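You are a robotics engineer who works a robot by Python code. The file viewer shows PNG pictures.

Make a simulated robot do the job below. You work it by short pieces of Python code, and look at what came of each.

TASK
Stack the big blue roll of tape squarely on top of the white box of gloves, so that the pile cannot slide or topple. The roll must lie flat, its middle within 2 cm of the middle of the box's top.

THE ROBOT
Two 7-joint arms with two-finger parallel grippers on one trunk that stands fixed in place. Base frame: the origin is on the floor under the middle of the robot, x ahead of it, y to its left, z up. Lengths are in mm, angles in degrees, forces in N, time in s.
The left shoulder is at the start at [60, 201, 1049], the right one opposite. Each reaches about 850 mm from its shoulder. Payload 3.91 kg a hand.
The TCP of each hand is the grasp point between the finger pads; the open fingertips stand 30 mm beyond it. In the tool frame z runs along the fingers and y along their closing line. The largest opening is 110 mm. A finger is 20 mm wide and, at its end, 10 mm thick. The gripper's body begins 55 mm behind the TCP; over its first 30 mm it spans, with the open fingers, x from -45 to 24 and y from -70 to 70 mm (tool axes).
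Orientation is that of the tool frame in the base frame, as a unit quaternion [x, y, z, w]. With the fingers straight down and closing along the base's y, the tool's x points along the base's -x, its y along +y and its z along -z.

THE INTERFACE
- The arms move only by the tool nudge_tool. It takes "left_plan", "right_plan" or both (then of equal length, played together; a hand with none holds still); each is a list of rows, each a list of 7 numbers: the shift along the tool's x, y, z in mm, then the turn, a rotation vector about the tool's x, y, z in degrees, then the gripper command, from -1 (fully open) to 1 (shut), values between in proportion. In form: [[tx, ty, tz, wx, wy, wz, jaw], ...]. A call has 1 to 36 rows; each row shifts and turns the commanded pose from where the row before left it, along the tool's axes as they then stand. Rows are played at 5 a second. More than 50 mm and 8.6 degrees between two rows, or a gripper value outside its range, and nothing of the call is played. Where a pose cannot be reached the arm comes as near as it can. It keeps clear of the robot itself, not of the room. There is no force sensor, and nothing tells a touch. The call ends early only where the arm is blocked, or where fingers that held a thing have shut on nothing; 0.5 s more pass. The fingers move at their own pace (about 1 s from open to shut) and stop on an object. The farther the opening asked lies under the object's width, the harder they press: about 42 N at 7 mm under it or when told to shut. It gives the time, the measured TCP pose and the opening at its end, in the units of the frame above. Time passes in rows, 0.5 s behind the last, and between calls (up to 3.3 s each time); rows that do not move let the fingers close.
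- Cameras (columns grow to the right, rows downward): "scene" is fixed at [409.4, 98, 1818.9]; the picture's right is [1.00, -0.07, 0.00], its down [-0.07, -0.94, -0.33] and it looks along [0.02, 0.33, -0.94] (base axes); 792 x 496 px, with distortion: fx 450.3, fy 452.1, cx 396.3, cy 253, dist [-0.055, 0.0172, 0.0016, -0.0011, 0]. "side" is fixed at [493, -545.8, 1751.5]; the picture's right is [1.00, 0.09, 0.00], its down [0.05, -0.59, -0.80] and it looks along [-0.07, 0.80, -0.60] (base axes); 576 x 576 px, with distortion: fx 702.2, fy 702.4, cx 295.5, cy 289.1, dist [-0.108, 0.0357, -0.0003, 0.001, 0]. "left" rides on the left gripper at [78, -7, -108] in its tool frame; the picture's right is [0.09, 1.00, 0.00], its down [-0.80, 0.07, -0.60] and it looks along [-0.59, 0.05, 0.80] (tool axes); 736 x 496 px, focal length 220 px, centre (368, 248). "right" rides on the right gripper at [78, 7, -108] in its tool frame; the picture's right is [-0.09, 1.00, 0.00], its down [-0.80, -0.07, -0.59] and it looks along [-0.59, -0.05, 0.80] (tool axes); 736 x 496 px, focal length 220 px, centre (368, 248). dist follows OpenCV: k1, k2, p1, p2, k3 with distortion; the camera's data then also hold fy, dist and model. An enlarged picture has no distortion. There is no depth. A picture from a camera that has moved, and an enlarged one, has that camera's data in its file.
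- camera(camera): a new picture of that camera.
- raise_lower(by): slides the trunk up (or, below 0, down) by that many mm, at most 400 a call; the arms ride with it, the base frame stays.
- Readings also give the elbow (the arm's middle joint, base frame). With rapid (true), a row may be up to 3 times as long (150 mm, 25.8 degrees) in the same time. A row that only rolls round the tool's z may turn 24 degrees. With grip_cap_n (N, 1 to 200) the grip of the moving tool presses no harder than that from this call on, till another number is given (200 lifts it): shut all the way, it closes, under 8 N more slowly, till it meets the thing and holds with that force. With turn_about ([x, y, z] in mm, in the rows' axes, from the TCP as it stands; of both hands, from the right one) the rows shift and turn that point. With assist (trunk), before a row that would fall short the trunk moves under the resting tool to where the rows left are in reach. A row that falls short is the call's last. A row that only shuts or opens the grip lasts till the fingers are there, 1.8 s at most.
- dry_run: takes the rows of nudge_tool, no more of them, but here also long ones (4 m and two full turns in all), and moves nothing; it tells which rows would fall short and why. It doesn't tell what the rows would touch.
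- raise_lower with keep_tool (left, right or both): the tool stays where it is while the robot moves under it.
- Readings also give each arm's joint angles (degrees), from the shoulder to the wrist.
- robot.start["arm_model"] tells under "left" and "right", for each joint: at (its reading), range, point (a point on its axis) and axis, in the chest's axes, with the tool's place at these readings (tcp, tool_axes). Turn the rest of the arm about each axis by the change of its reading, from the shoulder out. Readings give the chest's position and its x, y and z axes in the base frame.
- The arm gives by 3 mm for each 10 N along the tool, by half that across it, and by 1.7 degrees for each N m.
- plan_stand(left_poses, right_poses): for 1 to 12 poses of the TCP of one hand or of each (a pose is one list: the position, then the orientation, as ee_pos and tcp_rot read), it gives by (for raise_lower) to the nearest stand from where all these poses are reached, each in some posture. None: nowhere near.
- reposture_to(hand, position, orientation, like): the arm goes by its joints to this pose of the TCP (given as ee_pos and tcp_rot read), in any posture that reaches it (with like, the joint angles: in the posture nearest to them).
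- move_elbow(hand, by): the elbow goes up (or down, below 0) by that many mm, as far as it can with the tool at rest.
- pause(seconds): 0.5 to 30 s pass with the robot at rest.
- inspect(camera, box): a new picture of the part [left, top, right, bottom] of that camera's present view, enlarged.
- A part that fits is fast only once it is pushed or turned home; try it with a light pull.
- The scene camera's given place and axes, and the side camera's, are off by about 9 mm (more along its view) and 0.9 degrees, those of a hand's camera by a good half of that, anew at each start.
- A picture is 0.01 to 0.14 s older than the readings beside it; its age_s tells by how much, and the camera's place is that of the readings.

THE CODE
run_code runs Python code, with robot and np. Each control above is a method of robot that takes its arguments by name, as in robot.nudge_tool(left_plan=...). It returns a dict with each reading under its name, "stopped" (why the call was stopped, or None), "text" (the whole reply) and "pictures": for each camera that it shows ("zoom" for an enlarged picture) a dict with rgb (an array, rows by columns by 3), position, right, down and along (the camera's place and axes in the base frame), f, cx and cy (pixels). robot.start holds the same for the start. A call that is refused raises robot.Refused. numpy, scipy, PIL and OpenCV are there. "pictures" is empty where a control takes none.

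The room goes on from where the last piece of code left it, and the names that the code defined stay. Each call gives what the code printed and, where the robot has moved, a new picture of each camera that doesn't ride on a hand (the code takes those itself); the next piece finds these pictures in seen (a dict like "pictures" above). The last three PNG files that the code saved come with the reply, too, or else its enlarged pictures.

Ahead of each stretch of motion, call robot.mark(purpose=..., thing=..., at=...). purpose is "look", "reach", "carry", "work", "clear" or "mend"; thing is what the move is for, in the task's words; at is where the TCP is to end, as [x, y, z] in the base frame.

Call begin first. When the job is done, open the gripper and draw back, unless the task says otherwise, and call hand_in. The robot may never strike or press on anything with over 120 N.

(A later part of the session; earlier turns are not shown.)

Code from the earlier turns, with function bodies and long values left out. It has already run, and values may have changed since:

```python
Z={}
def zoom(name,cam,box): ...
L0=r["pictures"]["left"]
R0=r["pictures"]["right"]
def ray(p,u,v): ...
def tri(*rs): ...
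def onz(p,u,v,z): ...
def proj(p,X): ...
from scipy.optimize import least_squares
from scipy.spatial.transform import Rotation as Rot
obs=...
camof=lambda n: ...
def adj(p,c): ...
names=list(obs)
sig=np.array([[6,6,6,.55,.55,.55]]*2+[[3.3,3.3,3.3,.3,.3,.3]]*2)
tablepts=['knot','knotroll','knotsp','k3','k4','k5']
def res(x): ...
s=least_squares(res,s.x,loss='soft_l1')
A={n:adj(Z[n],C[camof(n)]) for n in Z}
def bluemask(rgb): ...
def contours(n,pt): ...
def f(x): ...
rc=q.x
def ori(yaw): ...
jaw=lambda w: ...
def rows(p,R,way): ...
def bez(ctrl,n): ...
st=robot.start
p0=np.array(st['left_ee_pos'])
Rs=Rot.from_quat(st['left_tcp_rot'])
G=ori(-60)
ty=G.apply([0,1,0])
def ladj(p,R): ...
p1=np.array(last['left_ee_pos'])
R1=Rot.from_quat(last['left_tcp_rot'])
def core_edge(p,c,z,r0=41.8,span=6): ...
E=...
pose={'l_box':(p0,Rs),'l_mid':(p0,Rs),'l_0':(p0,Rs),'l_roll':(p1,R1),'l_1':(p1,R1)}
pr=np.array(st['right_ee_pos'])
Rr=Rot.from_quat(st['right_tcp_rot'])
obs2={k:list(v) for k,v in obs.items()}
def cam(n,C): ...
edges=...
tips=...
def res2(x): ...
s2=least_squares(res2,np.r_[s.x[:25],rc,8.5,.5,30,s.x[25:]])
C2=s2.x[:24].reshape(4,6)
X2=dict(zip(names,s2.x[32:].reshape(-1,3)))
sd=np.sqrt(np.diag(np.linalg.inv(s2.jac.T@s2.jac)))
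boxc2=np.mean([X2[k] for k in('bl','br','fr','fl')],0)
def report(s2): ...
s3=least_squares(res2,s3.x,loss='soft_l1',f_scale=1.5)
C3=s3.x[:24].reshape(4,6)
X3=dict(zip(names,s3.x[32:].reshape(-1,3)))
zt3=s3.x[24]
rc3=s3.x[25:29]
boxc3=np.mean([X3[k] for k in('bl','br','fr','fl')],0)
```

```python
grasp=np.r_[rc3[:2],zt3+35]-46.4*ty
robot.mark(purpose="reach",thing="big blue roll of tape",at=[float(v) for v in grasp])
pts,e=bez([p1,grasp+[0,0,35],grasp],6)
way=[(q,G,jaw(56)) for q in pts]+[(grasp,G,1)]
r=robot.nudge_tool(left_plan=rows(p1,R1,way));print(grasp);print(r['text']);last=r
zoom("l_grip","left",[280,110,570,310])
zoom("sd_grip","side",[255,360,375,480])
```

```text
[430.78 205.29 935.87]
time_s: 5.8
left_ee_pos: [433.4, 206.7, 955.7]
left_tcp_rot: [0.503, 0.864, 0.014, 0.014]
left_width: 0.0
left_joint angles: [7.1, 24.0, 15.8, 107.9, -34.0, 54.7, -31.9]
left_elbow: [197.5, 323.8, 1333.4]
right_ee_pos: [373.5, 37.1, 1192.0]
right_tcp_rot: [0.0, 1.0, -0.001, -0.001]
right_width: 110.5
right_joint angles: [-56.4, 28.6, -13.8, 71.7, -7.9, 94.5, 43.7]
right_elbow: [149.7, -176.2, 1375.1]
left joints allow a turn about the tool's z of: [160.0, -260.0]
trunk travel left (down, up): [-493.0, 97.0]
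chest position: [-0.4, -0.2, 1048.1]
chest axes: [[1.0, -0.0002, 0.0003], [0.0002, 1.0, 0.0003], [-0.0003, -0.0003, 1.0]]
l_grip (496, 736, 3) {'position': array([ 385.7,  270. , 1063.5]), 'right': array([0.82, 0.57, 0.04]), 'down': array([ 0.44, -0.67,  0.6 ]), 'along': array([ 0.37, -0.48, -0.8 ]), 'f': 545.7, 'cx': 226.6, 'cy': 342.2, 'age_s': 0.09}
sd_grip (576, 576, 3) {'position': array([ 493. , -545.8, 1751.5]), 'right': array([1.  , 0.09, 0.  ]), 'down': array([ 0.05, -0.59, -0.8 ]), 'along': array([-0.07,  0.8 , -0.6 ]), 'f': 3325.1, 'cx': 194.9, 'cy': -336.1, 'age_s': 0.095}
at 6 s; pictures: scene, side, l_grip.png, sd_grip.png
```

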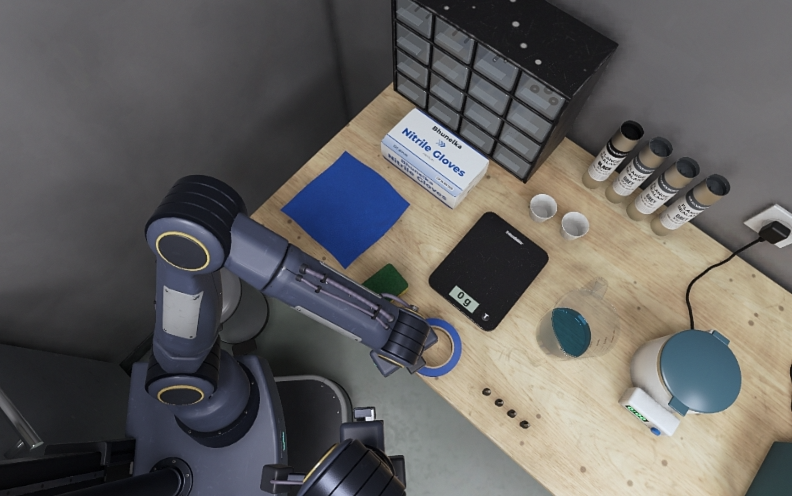

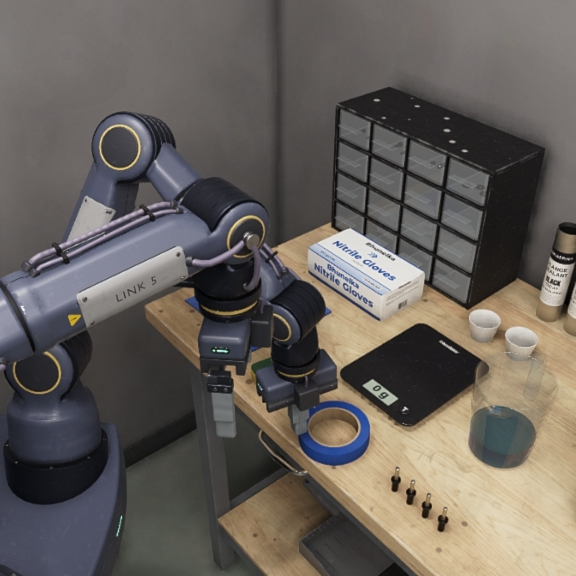

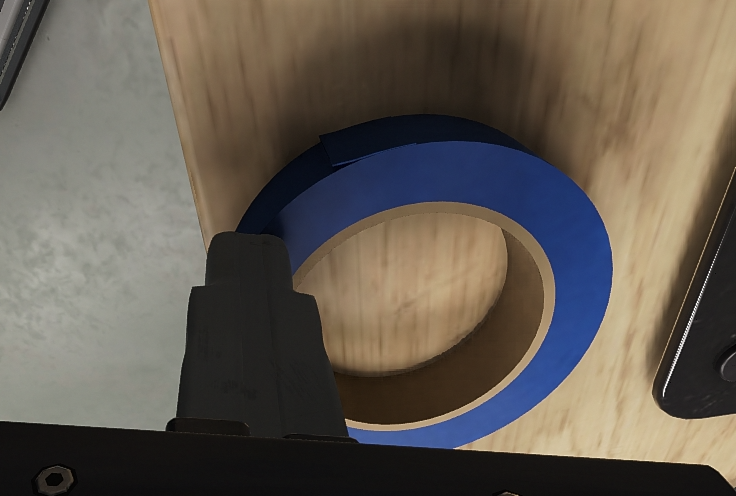

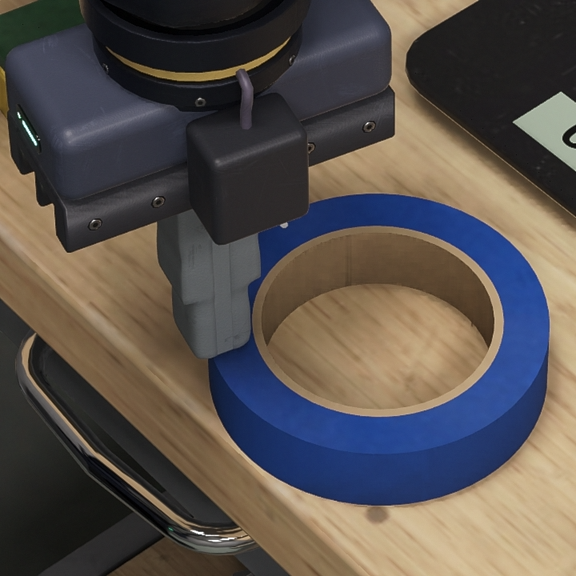

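```python
print(last['stopped'])
p2=np.array(last['left_ee_pos']);R2=Rot.from_quat(last['left_tcp_rot']);pose['l_grip']=(p2,R2)
def fitroll(n,guess,freez=True):
    p=cam(n,C3);c=np.array(guess,float)
    for it in range(3):
        Ed=core_edge(p,c,c[2],r0=41.4,span=8 if it==0 else 3)
        q=least_squares(lambda x:[np.linalg.norm(onz(p,u,v,x[2] if freez else guess[2])[:2]-x[:2])-rc3[3] for u,v in Ed],c,loss='soft_l1',f_scale=.3);c=q.x
    print(n,len(Ed),c,round(float(np.std(q.fun)),2));return c
g=onz(cam('sd_grip',C3),378,320,926);print(g)
a=fitroll('sd_grip',g,False);b=fitroll('l_grip',g)
print(R2.inv().apply(b-p2),(G.inv()*R2).as_rotvec(degrees=True))
print(np.array(rows(p1,R1,way)))
```

```text
None
[489.07 215.76 926.  ]
sd_grip 80 [488.85 216.71 926.  ] 0.54
l_grip 63 [486.58 217.   932.24] 0.42
[-17.05  50.39  25.59] [-2.19 -0.59  0.41]
[[-0.4   0.2   4.57 -0.06 -0.1   0.25 -0.02]
 [-0.8   0.4  11.45  0.    0.    0.   -0.02]
 [-0.71  0.35 14.91  0.    0.    0.   -0.02]
 [-0.4   0.2  14.92  0.    0.    0.   -0.02]
 [-0.13  0.06 11.48  0.    0.    0.   -0.02]
 [-0.01  0.01  4.59  0.    0.    0.   -0.02]
 [ 0.    0.    0.    0.    0.    0.    1.  ]]
at 6 s; pictures: none, as the robot has not moved
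```

```python
robot.mark(purpose="mend",thing="big blue roll of tape",at=[float(grasp[0]),float(grasp[1]),float(grasp[2]+40)])
r=robot.nudge_tool(left_plan=[[0,0,-10,0,0,0,1],[0,0,-15,0,0,0,1],[0,0,-10,0,0,0,jaw(35)],[0,0,-5,0,0,0,jaw(66)]]);print(r['text']);last=r
p3=np.array(last['left_ee_pos']);R3=Rot.from_quat(last['left_tcp_rot'])
zoom("l_3","left",[280,110,570,310]);pose['l_3']=(p3,R3)
zoom("sd_3","side",[255,360,375,480])
a=fitroll('sd_3',g,False);b=fitroll('l_3',g)
```

```text
time_s: 7.2
left_ee_pos: [428.2, 206.8, 974.9]
left_tcp_rot: [0.502, 0.865, 0.0, 0.001]
left_width: 65.9
left_joint angles: [7.2, 21.7, 16.9, 106.4, -30.6, 59.6, -34.2]
left_elbow: [185.3, 324.6, 1337.2]
right_ee_pos: [375.8, 38.8, 1194.4]
right_tcp_rot: [0.0, 1.0, -0.001, -0.001]
right_width: 110.5
right_joint angles: [-56.4, 28.6, -13.8, 71.4, -7.9, 94.7, 43.8]
right_elbow: [151.2, -176.4, 1375.6]
left joints allow a turn about the tool's z of: [160.0, -260.0]
trunk travel left (down, up): [-493.0, 97.0]
chest position: [2.2, 0.8, 1048.3]
chest axes: [[1.0, 0.0, -0.0016], [0.0, 1.0, -0.0007], [0.0016, 0.0007, 1.0]]
l_3 (496, 736, 3) {'position': array([ 384.2,  270.3, 1082.1]), 'right': array([0.82, 0.57, 0.  ]), 'down': array([ 0.46, -0.66,  0.6 ]), 'along': array([ 0.34, -0.49, -0.8 ]), 'f': 545.7, 'cx': 226.6, 'cy': 342.2, 'age_s': 0.069}
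sd_3 (576, 576, 3) {'position': array([ 493. , -545.8, 1751.5]), 'right': array([1.  , 0.09, 0.  ]), 'down': array([ 0.05, -0.59, -0.8 ]), 'along': array([-0.07,  0.8 , -0.6 ]), 'f': 3325.1, 'cx': 194.9, 'cy': -336.1, 'age_s': 0.074}
sd_3 83 [483.7  213.82 926.  ] 0.07
l_3 76 [483.47 214.17 925.  ] 0.06
at 7 s; pictures: scene, side, l_3.png, sd_3.png
```

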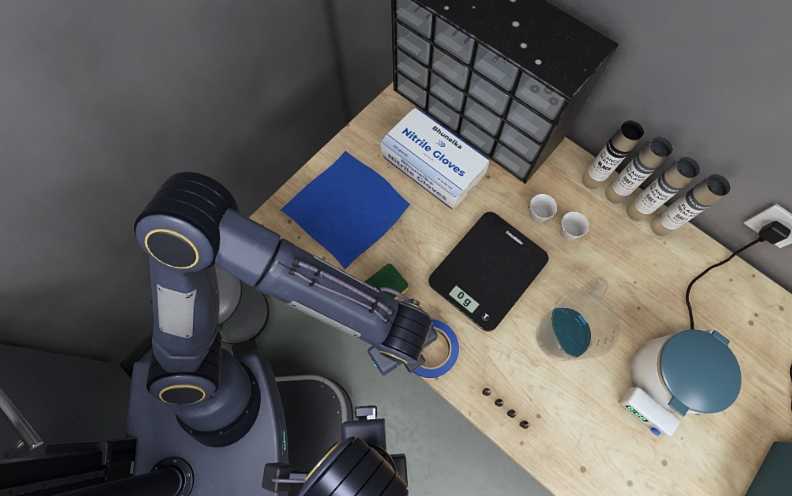

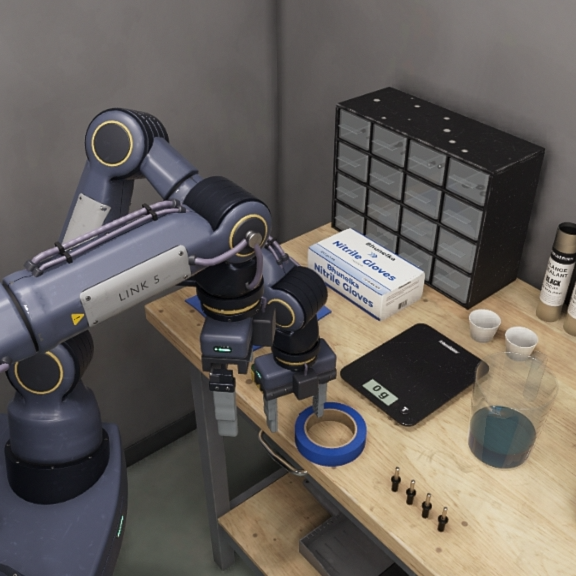

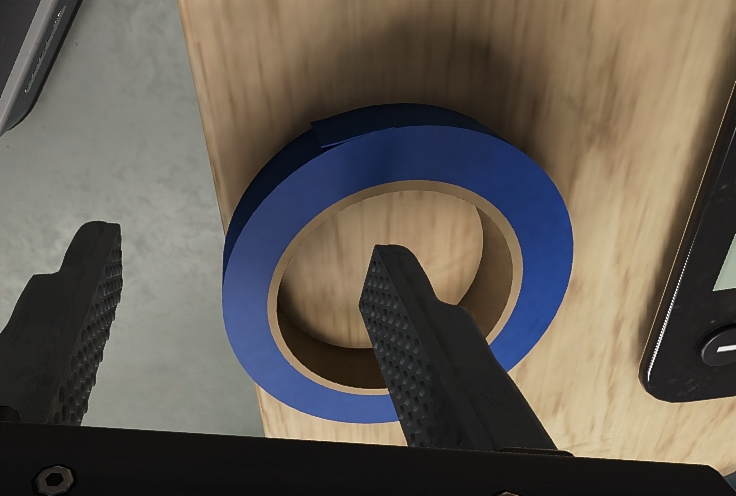

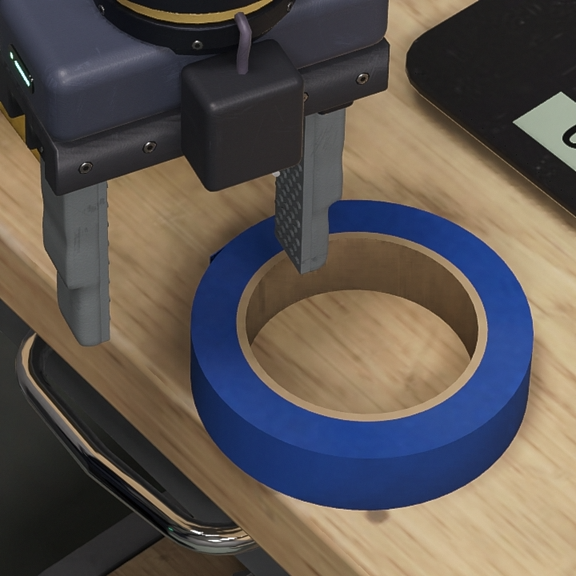

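```python
rc4=(a+b)/2
grasp=np.r_[rc4[:2],zt3+35]-46.4*ty
robot.mark(purpose="mend",thing="big blue roll of tape",at=[float(v) for v in grasp])
pts,e=bez([p3,np.r_[grasp[:2],p3[2]-3],grasp+[0,0,28],grasp],7)
r=robot.nudge_tool(left_plan=rows(p3,R3,[(q,G,jaw(66)) for q in pts]));last=r
p4=np.array(r['left_ee_pos']);R4=Rot.from_quat(r['left_tcp_rot']);print(grasp,p4,r['left_tcp_rot'],r['stopped'])
zoom("l_4","left",[280,110,570,310]);pose['l_4']=(p4,R4)
b4=fitroll('l_4',rc4);rel=R4.inv().apply(b4-p4);print(rel)
if abs(p4[2]-grasp[2])<3 and abs(rel[0])<4 and abs(rel[1]-46.4)<5:
    r=robot.nudge_tool(left_plan=[[0,0,0,0,0,0,1]]);last=r;print(r['text'])
    zoom("l_5","left",[280,110,570,310])
zoom("sd_5","side",[255,360,375,480])
```

```text
[443.41 190.79 935.87] [446.2 190.8 935.5] [0.502, 0.865, 0.001, 0.001] None
l_4 (496, 736, 3) {'position': array([ 401.4,  256.5, 1045.4]), 'right': array([0.82, 0.57, 0.  ]), 'down': array([ 0.46, -0.66,  0.6 ]), 'along': array([ 0.34, -0.49, -0.8 ]), 'f': 545.7, 'cx': 226.6, 'cy': 342.2, 'age_s': 0.079}
l_4 78 [484.08 216.   926.74] 0.09
[ 3.09 45.36  8.88]
time_s: 9.8
left_ee_pos: [445.8, 190.8, 935.5]
left_tcp_rot: [0.499, 0.867, -0.001, 0.0]
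left_width: 18.1
left_joint angles: [5.4, 28.7, 15.2, 105.3, -33.8, 54.9, -30.0]
left_elbow: [223.3, 319.3, 1318.4]
right_ee_pos: [375.7, 38.7, 1194.1]
right_tcp_rot: [0.0, 1.0, -0.001, -0.001]
right_width: 110.5
right_joint angles: [-56.4, 28.5, -13.8, 71.5, -7.9, 94.6, 43.8]
right_elbow: [151.2, -176.4, 1375.6]
left joints allow a turn about the tool's z of: [160.0, -250.0]
trunk travel left (down, up): [-493.0, 97.0]
chest position: [2.3, 0.7, 1048.4]
chest axes: [[1.0, 0.0, -0.0017], [0.0, 1.0, -0.0006], [0.0017, 0.0006, 1.0]]
l_5 (496, 736, 3) {'position': array([ 400.2,  255.7, 1044.4]), 'right': array([ 0.82,  0.57, -0.  ]), 'down': array([ 0.46, -0.66,  0.59]), 'along': array([ 0.34, -0.49, -0.8 ]), 'f': 545.7, 'cx': 226.6, 'cy': 342.2, 'age_s': 0.076}
sd_5 (576, 576, 3) {'position': array([ 493. , -545.8, 1751.5]), 'right': array([1.  , 0.09, 0.  ]), 'down': array([ 0.05, -0.59, -0.8 ]), 'along': array([-0.07,  0.8 , -0.6 ]), 'f': 3325.1, 'cx': 194.9, 'cy': -336.1, 'age_s': 0.081}
at 10 s; pictures: scene, side, l_4.png, l_5.png, sd_5.png
```

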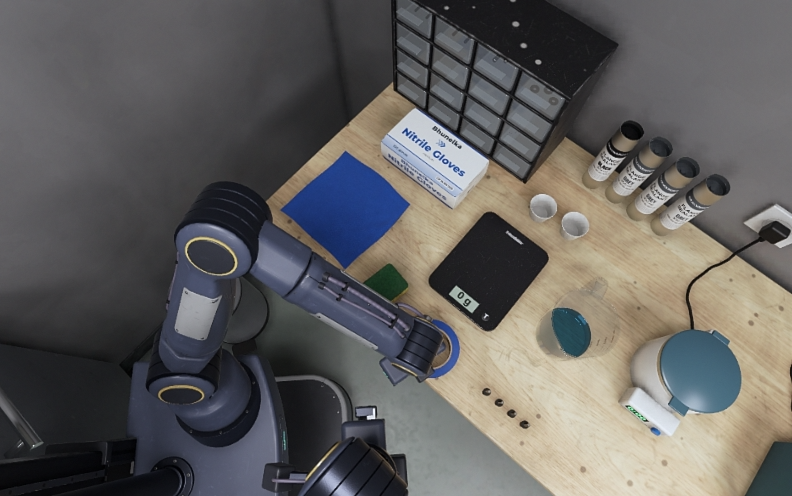

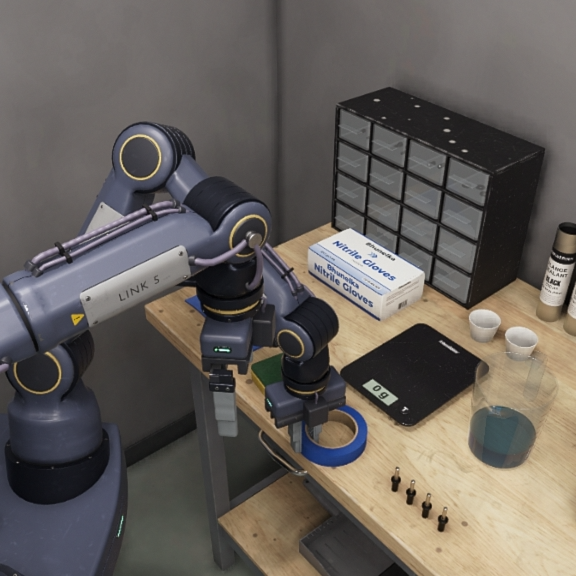

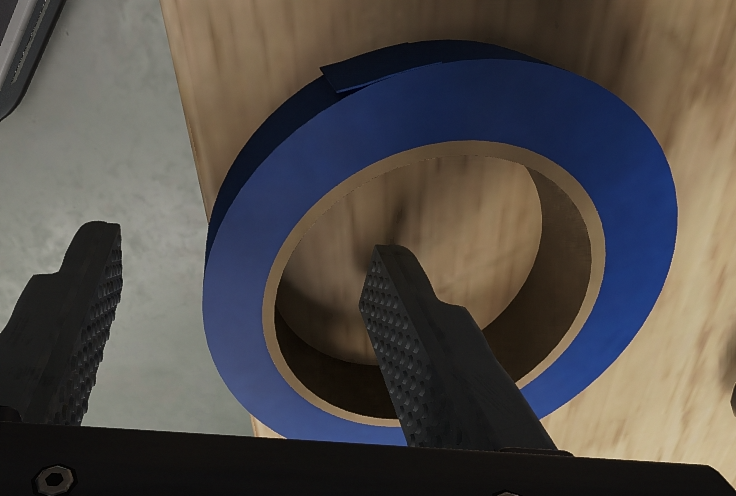

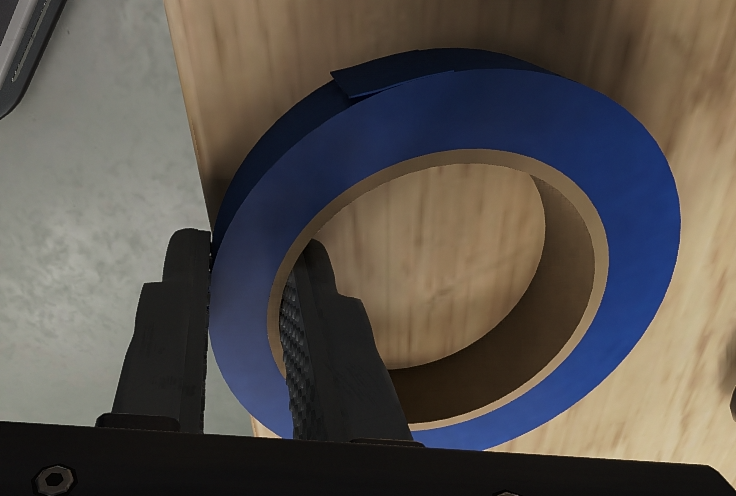

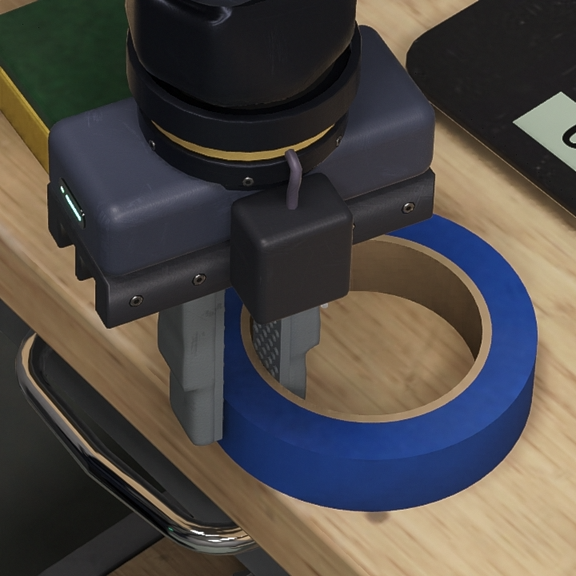

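```python
p5=np.array(last['left_ee_pos']);R5=Rot.from_quat(last['left_tcp_rot']);pose['l_5']=(p5,R5)
b5=fitroll('l_5',rc4);rel=R5.inv().apply(b5-p5);print(rel)
off=G.apply(rel)
place=np.r_[boxc3[:2]-off[:2],boxc3[2]+(p5[2]-zt3)];hover=place+[0,0,25]
pts,e=bez([p5,p5+[0,0,150],hover+[-10,-70,70],hover],17);print(pts)
plan=rows(p5,R5,[(q,G,1) for q in pts])
t=robot.dry_run(left_plan=plan)['text'];print(t)
if 'every row is in reach' in t:
    robot.mark(purpose="carry",thing="big blue roll of tape",at=[float(v) for v in hover])
    r=robot.nudge_tool(left_plan=plan);last=r;print(r['text'])
    p6=np.array(r['left_ee_pos']);R6=Rot.from_quat(r['left_tcp_rot'])
    zoom("l_6","left",[220,0,680,310]);pose['l_6']=(p6,R6)
    zoom("sc_6","scene",[370,95,500,220])
    zoom("sd_6","side",[295,195,435,335])
```

```text
l_5 71 [484.59 214.7  925.77] 0.06
[ 1.19 45.57  9.65]
[[ 445.81  190.92  940.36]
 [ 445.99  192.66  954.01]
 [ 446.71  199.54  974.32]
 [ 448.35  215.21  997.42]
 [ 451.    240.41 1019.07]
 [ 454.46  273.22 1036.94]
 [ 458.49  311.2  1050.47]
 [ 462.87  352.23 1059.83]
 [ 467.43  394.54 1065.32]
 [ 472.    436.57 1067.25]
 [ 476.44  476.84 1065.92]
 [ 480.6   513.93 1061.66]
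 [ 484.32  546.41 1054.85]
 [ 487.46  572.86 1046.1 ]
 [ 489.83  591.99 1036.61]
 [ 491.3   603.11 1028.63]
 [ 491.8   606.66 1025.35]]
every row is in reach
time_s: 14.4
left_ee_pos: [494.9, 604.4, 1026.9]
left_tcp_rot: [0.502, 0.865, -0.001, 0.0]
left_width: 18.0
left_joint angles: [39.3, 42.6, 9.9, 36.1, -23.5, 90.1, -95.3]
left_elbow: [236.9, 422.8, 1233.5]
right_ee_pos: [375.8, 39.2, 1193.9]
right_tcp_rot: [0.0, 1.0, -0.001, -0.001]
right_width: 110.5
right_joint angles: [-56.4, 28.4, -13.8, 71.7, -7.9, 94.6, 43.8]
right_elbow: [148.4, -176.7, 1375.1]
left joints allow a turn about the tool's z of: [80.0, -280.0]
trunk travel left (down, up): [-493.0, 97.0]
chest position: [2.2, 0.7, 1047.4]
chest axes: [[1.0, 0.0, -0.0019], [0.0, 1.0, -0.0016], [0.0019, 0.0016, 1.0]]
l_6 (496, 736, 3) {'position': array([ 449.6,  668.3, 1135.2]), 'right': array([0.82, 0.57, 0.  ]), 'down': array([ 0.46, -0.66,  0.59]), 'along': array([ 0.34, -0.49, -0.8 ]), 'f': 352.1, 'cx': 236.8, 'cy': 396.8, 'age_s': 0.092}
sc_6 (498, 792, 3) {'position': array([ 409.4,   98. , 1818.9]), 'right': array([ 1.  , -0.07,  0.  ]), 'down': array([-0.07, -0.94, -0.33]), 'along': array([ 0.02,  0.33, -0.94]), 'f': 1776.1, 'cx': 241.3, 'cy': 628.0, 'age_s': 0.063}
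sd_6 (576, 576, 3) {'position': array([ 493. , -545.8, 1751.5]), 'right': array([1.  , 0.09, 0.  ]), 'down': array([ 0.05, -0.59, -0.8 ]), 'along': array([-0.07,  0.8 , -0.6 ]), 'f': 2872.7, 'cx': 2.0, 'cy': 387.0, 'age_s': 0.064}
at 14 s; pictures: scene, side, l_6.png, sc_6.png, sd_6.png
```

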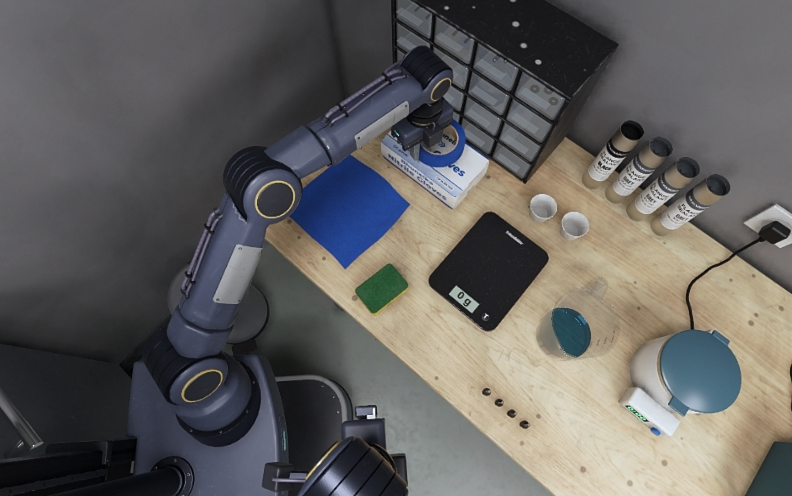

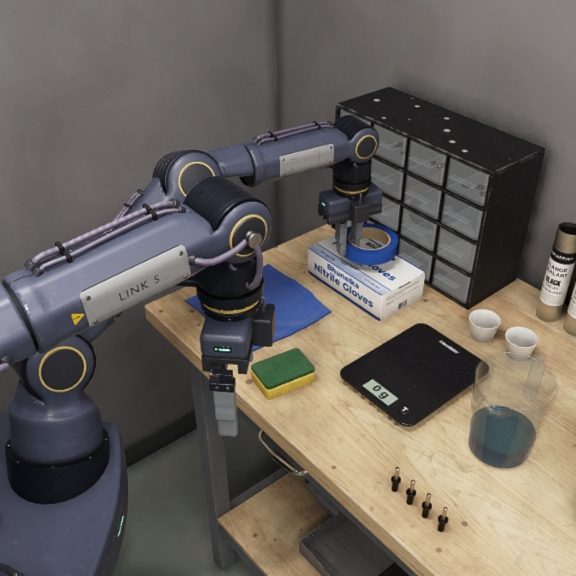

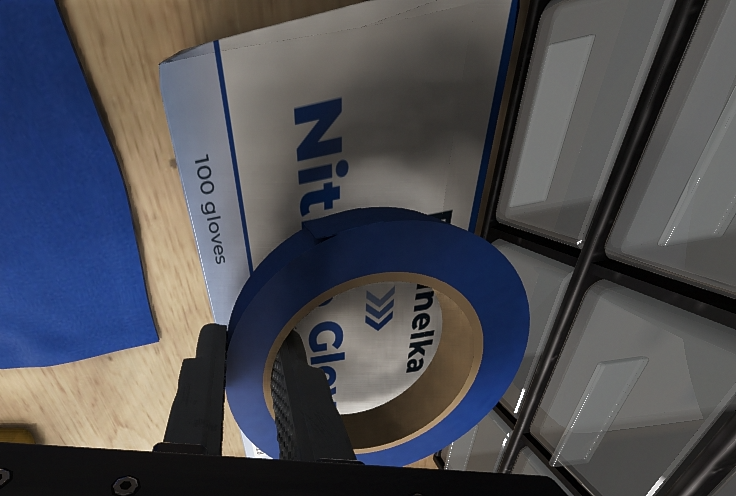

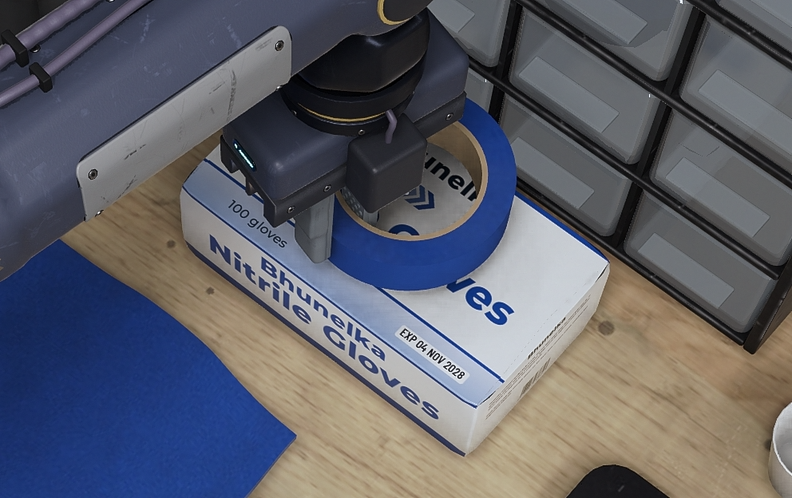

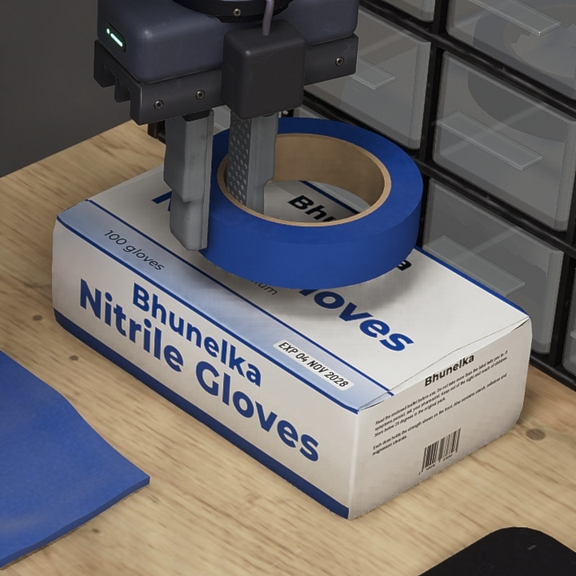

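```python
pred=p6+R6.apply(rel);print('pred',pred)
b6=fitroll('l_6',pred);print('rel',R6.inv().apply(b6-p6))
def fit2(ns,guess):
    c=np.array(guess,float)
    for span in(7,3):
        Es={n:core_edge(cam(n,C3),c,c[2],r0=41.4,span=span) for n in ns}
        q=least_squares(lambda x:[np.linalg.norm(onz(cam(n,C3),u,v,x[2])[:2]-x[:2])-rc3[3] for n in ns for u,v in Es[n]],c,loss='cauchy',f_scale=.3);c=q.x
    print({n:len(Es[n]) for n in ns},c,np.median(np.abs(q.fun)));return c
c6=fit2(['sc_6','sd_6'],pred)
print('box',boxc3)
for k,o in {'logo tip':[('sc_box',435,205),('sd_box',338,213),('l_6',378,331)],'fl':[('sc_box',182,186),('sd_box',56,176),('l_6',160,65)],'N base':[('sc_box',263,153),('sd_box',152,162),('l_6',294,107)],'cloth':[('sc_box',296,436),('sd_box',149,435),('l_6',159,341)]}.items():
    rs=[ray(cam(n,C3),u,v) for n,u,v in o];print(k,tri(*rs[:2]),tri(*rs))
```

```text
pred [ 533.86  628.02 1017.17]
l_6 70 [ 533.81  627.27 1016.86] 0.09
rel [ 0.57 45.15  9.96]
{'sc_6': 36, 'sd_6': 68} [ 534.86  629.32 1016.77] 0.17461879718375783
box [530.67 630.48 965.72]
logo tip (array([554.6 , 639.33, 968.1 ]), [0.3, 0.3]) (array([553.64, 637.19, 969.38]), [1.1, 1.1, 1.9])
fl (array([415.1 , 663.71, 964.85]), [0.0, 0.0]) (array([415.42, 661.81, 966.48]), [0.7, 0.4, 0.6])
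N base (array([462.03, 682.64, 964.  ]), [0.1, 0.1]) (array([461.57, 679.66, 966.55]), [1.0, 0.8, 1.0])
cloth (array([470.06, 532.99, 907.17]), [0.1, 0.1]) (array([470.11, 533.24, 906.87]), [0.1, 0.1, 0.1])
at 14 s; pictures: none, as the robot has not moved
```

```python
tgt=p6+np.r_[boxc3[:2]-c6[:2],-25.5]
robot.mark(purpose="carry",thing="big blue roll of tape",at=[float(v) for v in tgt])
pts,e=bez([p6,tgt+[0,0,14],tgt],6)
r=robot.nudge_tool(left_plan=rows(p6,G,[(q,G,1) for q in pts]));last=r
p7=np.array(r['left_ee_pos']);R7=Rot.from_quat(r['left_tcp_rot']);print(tgt,p7,r['left_tcp_rot'],r['left_width'],r['stopped'],r['chest position'])
zoom("l_7","left",[220,0,680,310]);pose['l_7']=(p7,R7)
zoom("sc_7","scene",[370,95,500,220])
zoom("sd_7","side",[315,215,415,315])
pred=p7+R7.apply(rel);b7=fitroll('l_7',pred);print(R7.inv().apply(b7-p7));c7=fit2(['sc_7','sd_7'],pred)
```

```text
[ 490.71  605.56 1001.4 ] [ 488.7  608.4 1003.5] [0.502, 0.865, -0.001, 0.0] 18.0 None [2.1, 0.7, 1047.5]
l_7 (496, 736, 3) {'position': array([ 444.3,  670.8, 1110.8]), 'right': array([0.82, 0.57, 0.  ]), 'down': array([ 0.46, -0.66,  0.59]), 'along': array([ 0.34, -0.49, -0.8 ]), 'f': 352.1, 'cx': 236.8, 'cy': 396.8, 'age_s': 0.087}
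sc_7 (498, 792, 3) {'position': array([ 409.4,   98. , 1818.9]), 'right': array([ 1.  , -0.07,  0.  ]), 'down': array([-0.07, -0.94, -0.33]), 'along': array([ 0.02,  0.33, -0.94]), 'f': 1776.1, 'cx': 241.3, 'cy': 628.0, 'age_s': 0.091}
sd_7 (576, 576, 3) {'position': array([ 493. , -545.8, 1751.5]), 'right': array([1.  , 0.09, 0.  ]), 'down': array([ 0.05, -0.59, -0.8 ]), 'along': array([-0.07,  0.8 , -0.6 ]), 'f': 4027.7, 'cx': -111.9, 'cy': 426.9, 'age_s': 0.093}
l_7 68 [528.44 629.71 992.32] 0.08
[-1.2  45.09 11.11]
{'sc_7': 32, 'sd_7': 68} [529.17 632.27 992.54] 0.17971046687856784
at 16 s; pictures: scene, side, l_7.png, sc_7.png, sd_7.png
```

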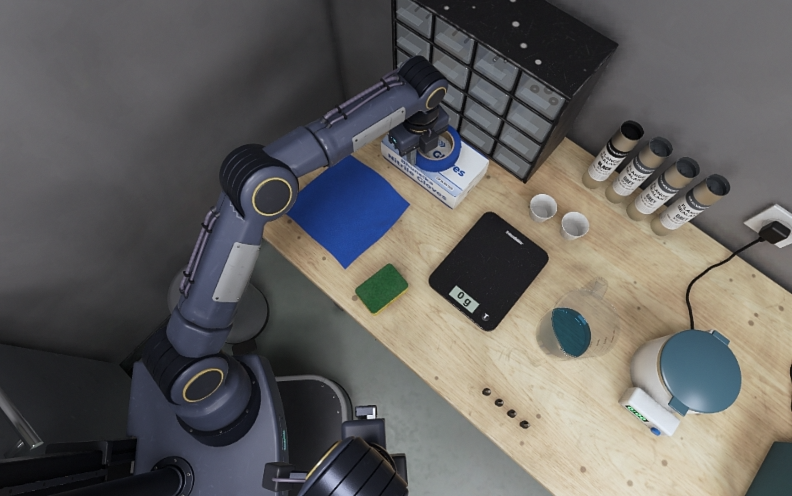

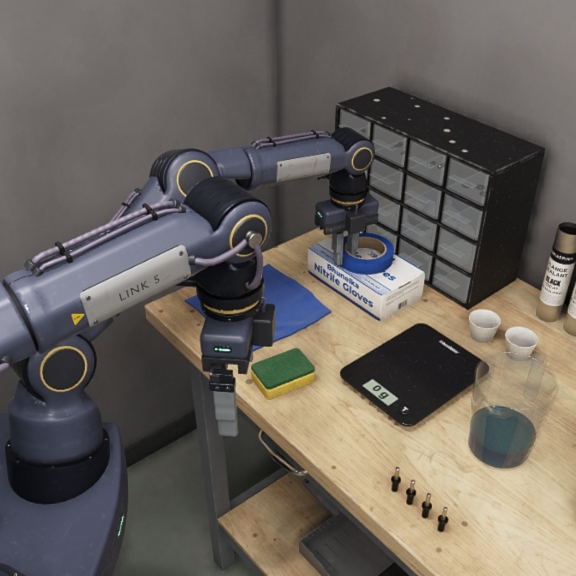

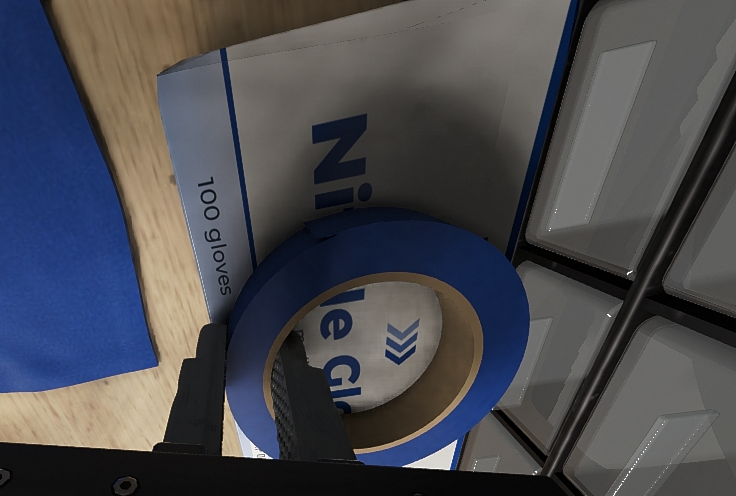

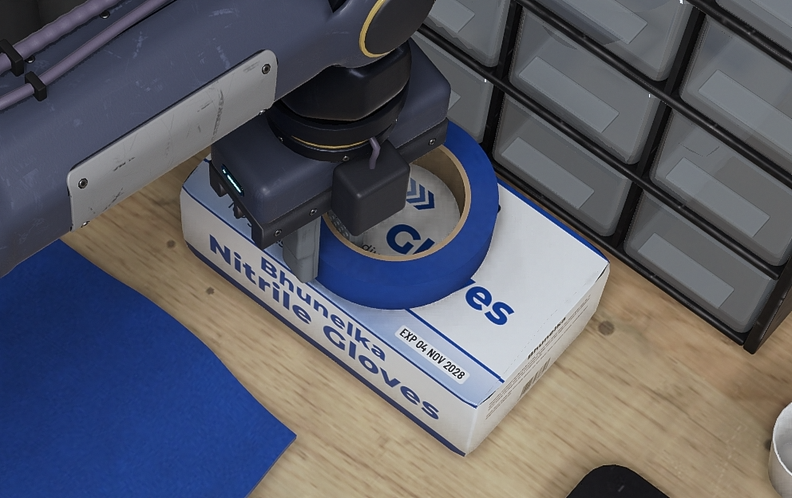

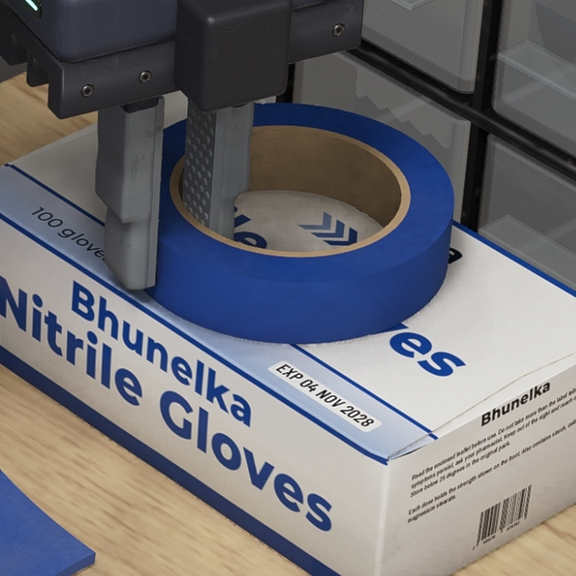

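```python
end=p7+[-110,-100,140]
robot.mark(purpose="clear",thing="big blue roll of tape",at=[float(v) for v in end])
r=robot.nudge_tool(left_plan=[[0,0,1.5,0,0,0,1],[0,0,0,0,0,0,jaw(60)]]);print(r['left_ee_pos'],r['left_width'],r['stopped'])
if r['left_width']>45:
    p8=np.array(r['left_ee_pos'])
    pts,e=bez([p8,p8+[0,0,70],p8+[0,0,115],end],11)
    way=[(q,G,jaw(60+50*np.clip((q[2]-p8[2]-45)/60,0,1))) for q in pts]
    plan=rows(p8,G,way);t=robot.dry_run(left_plan=plan)['text'];print(t)
    if 'every row is in reach' in t:
        r=robot.nudge_tool(left_plan=plan);last=r;print(r['text'])
zoom("sc_9","scene",[370,95,500,220])
zoom("sd_9","side",[295,205,435,345])
c9=fit2(['sc_9','sd_9'],c7);print('offset',c9-boxc3)
```

```text
[488.0, 606.4, 1000.9] 59.8 None
every row is in reach
time_s: 19.5
left_ee_pos: [378.4, 509.1, 1142.2]
left_tcp_rot: [0.501, 0.866, 0.003, -0.001]
left_width: 110.0
left_joint angles: [38.4, 10.1, 10.4, 70.0, -19.7, 89.9, -90.2]
left_elbow: [106.1, 348.1, 1345.8]
right_ee_pos: [375.8, 39.2, 1193.9]
right_tcp_rot: [0.0, 1.0, -0.001, -0.001]
right_width: 110.5
right_joint angles: [-56.4, 28.6, -13.8, 71.5, -7.9, 94.7, 43.7]
right_elbow: [148.8, -175.0, 1372.8]
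left joints allow a turn about the tool's z of: [80.0, -260.0]
trunk travel left (down, up): [-493.0, 97.0]
chest position: [2.2, 1.0, 1048.6]
chest axes: [[1.0, 0.0, -0.0013], [0.0, 1.0, -0.0012], [0.0013, 0.0012, 1.0]]
sc_9 (498, 792, 3) {'position': array([ 409.4,   98. , 1818.9]), 'right': array([ 1.  , -0.07,  0.  ]), 'down': array([-0.07, -0.94, -0.33]), 'along': array([ 0.02,  0.33, -0.94]), 'f': 1776.1, 'cx': 241.3, 'cy': 628.0, 'age_s': 0.078}
sd_9 (576, 576, 3) {'position': array([ 493. , -545.8, 1751.5]), 'right': array([1.  , 0.09, 0.  ]), 'down': array([ 0.05, -0.59, -0.8 ]), 'along': array([-0.07,  0.8 , -0.6 ]), 'f': 2874.5, 'cx': 2.0, 'cy': 345.9, 'age_s': 0.079}
{'sc_9': 63, 'sd_9': 67} [529.14 632.06 992.66] 0.07917384636338554
offset [-1.52  1.58 26.93]
at 20 s; pictures: scene, side, sc_9.png, sd_9.png
```

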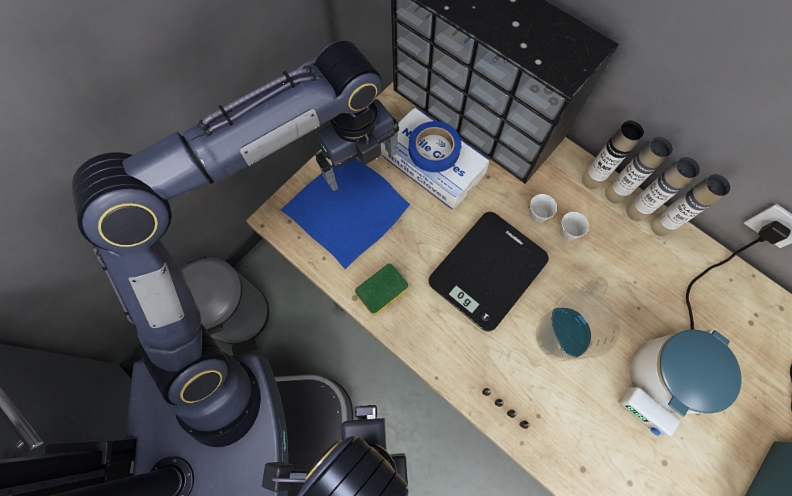

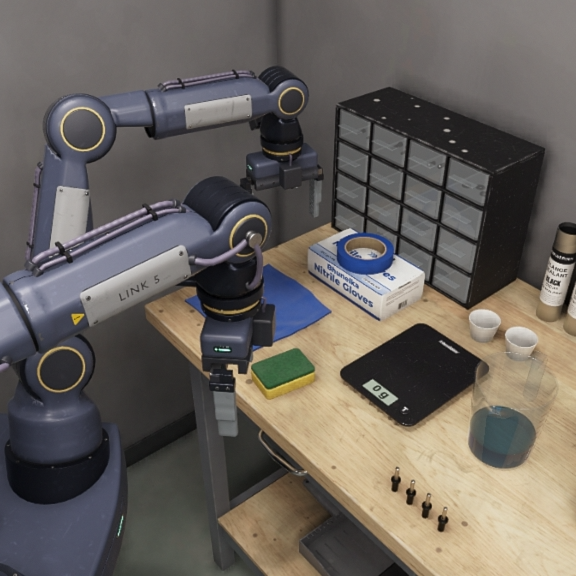

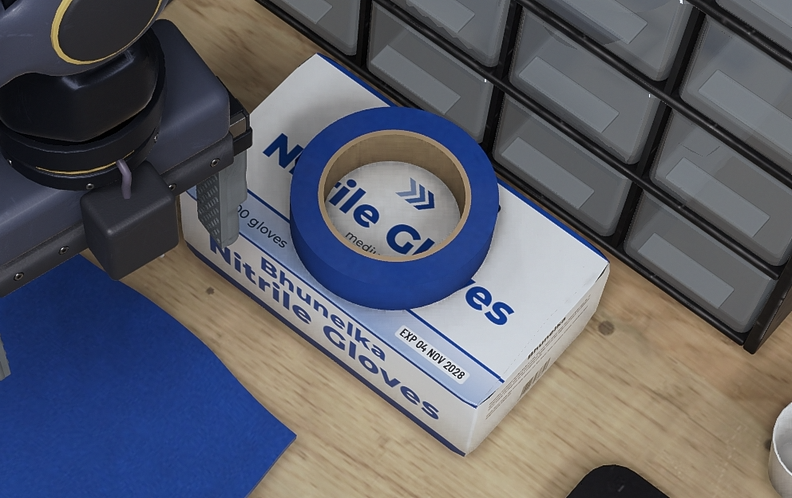

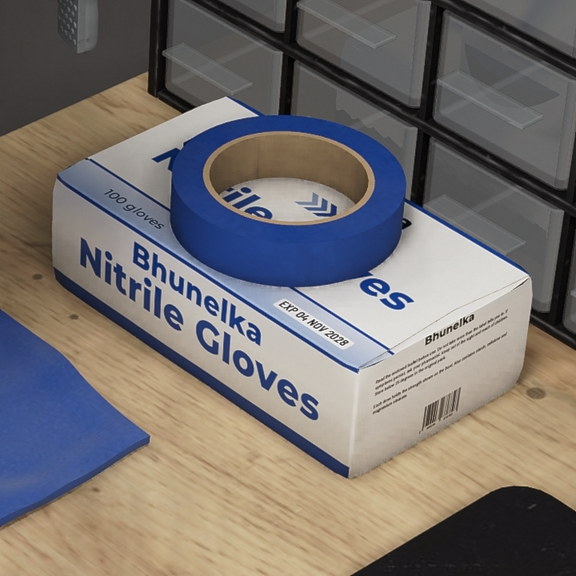

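Request:
hand_in()

```text
Handed in.
```

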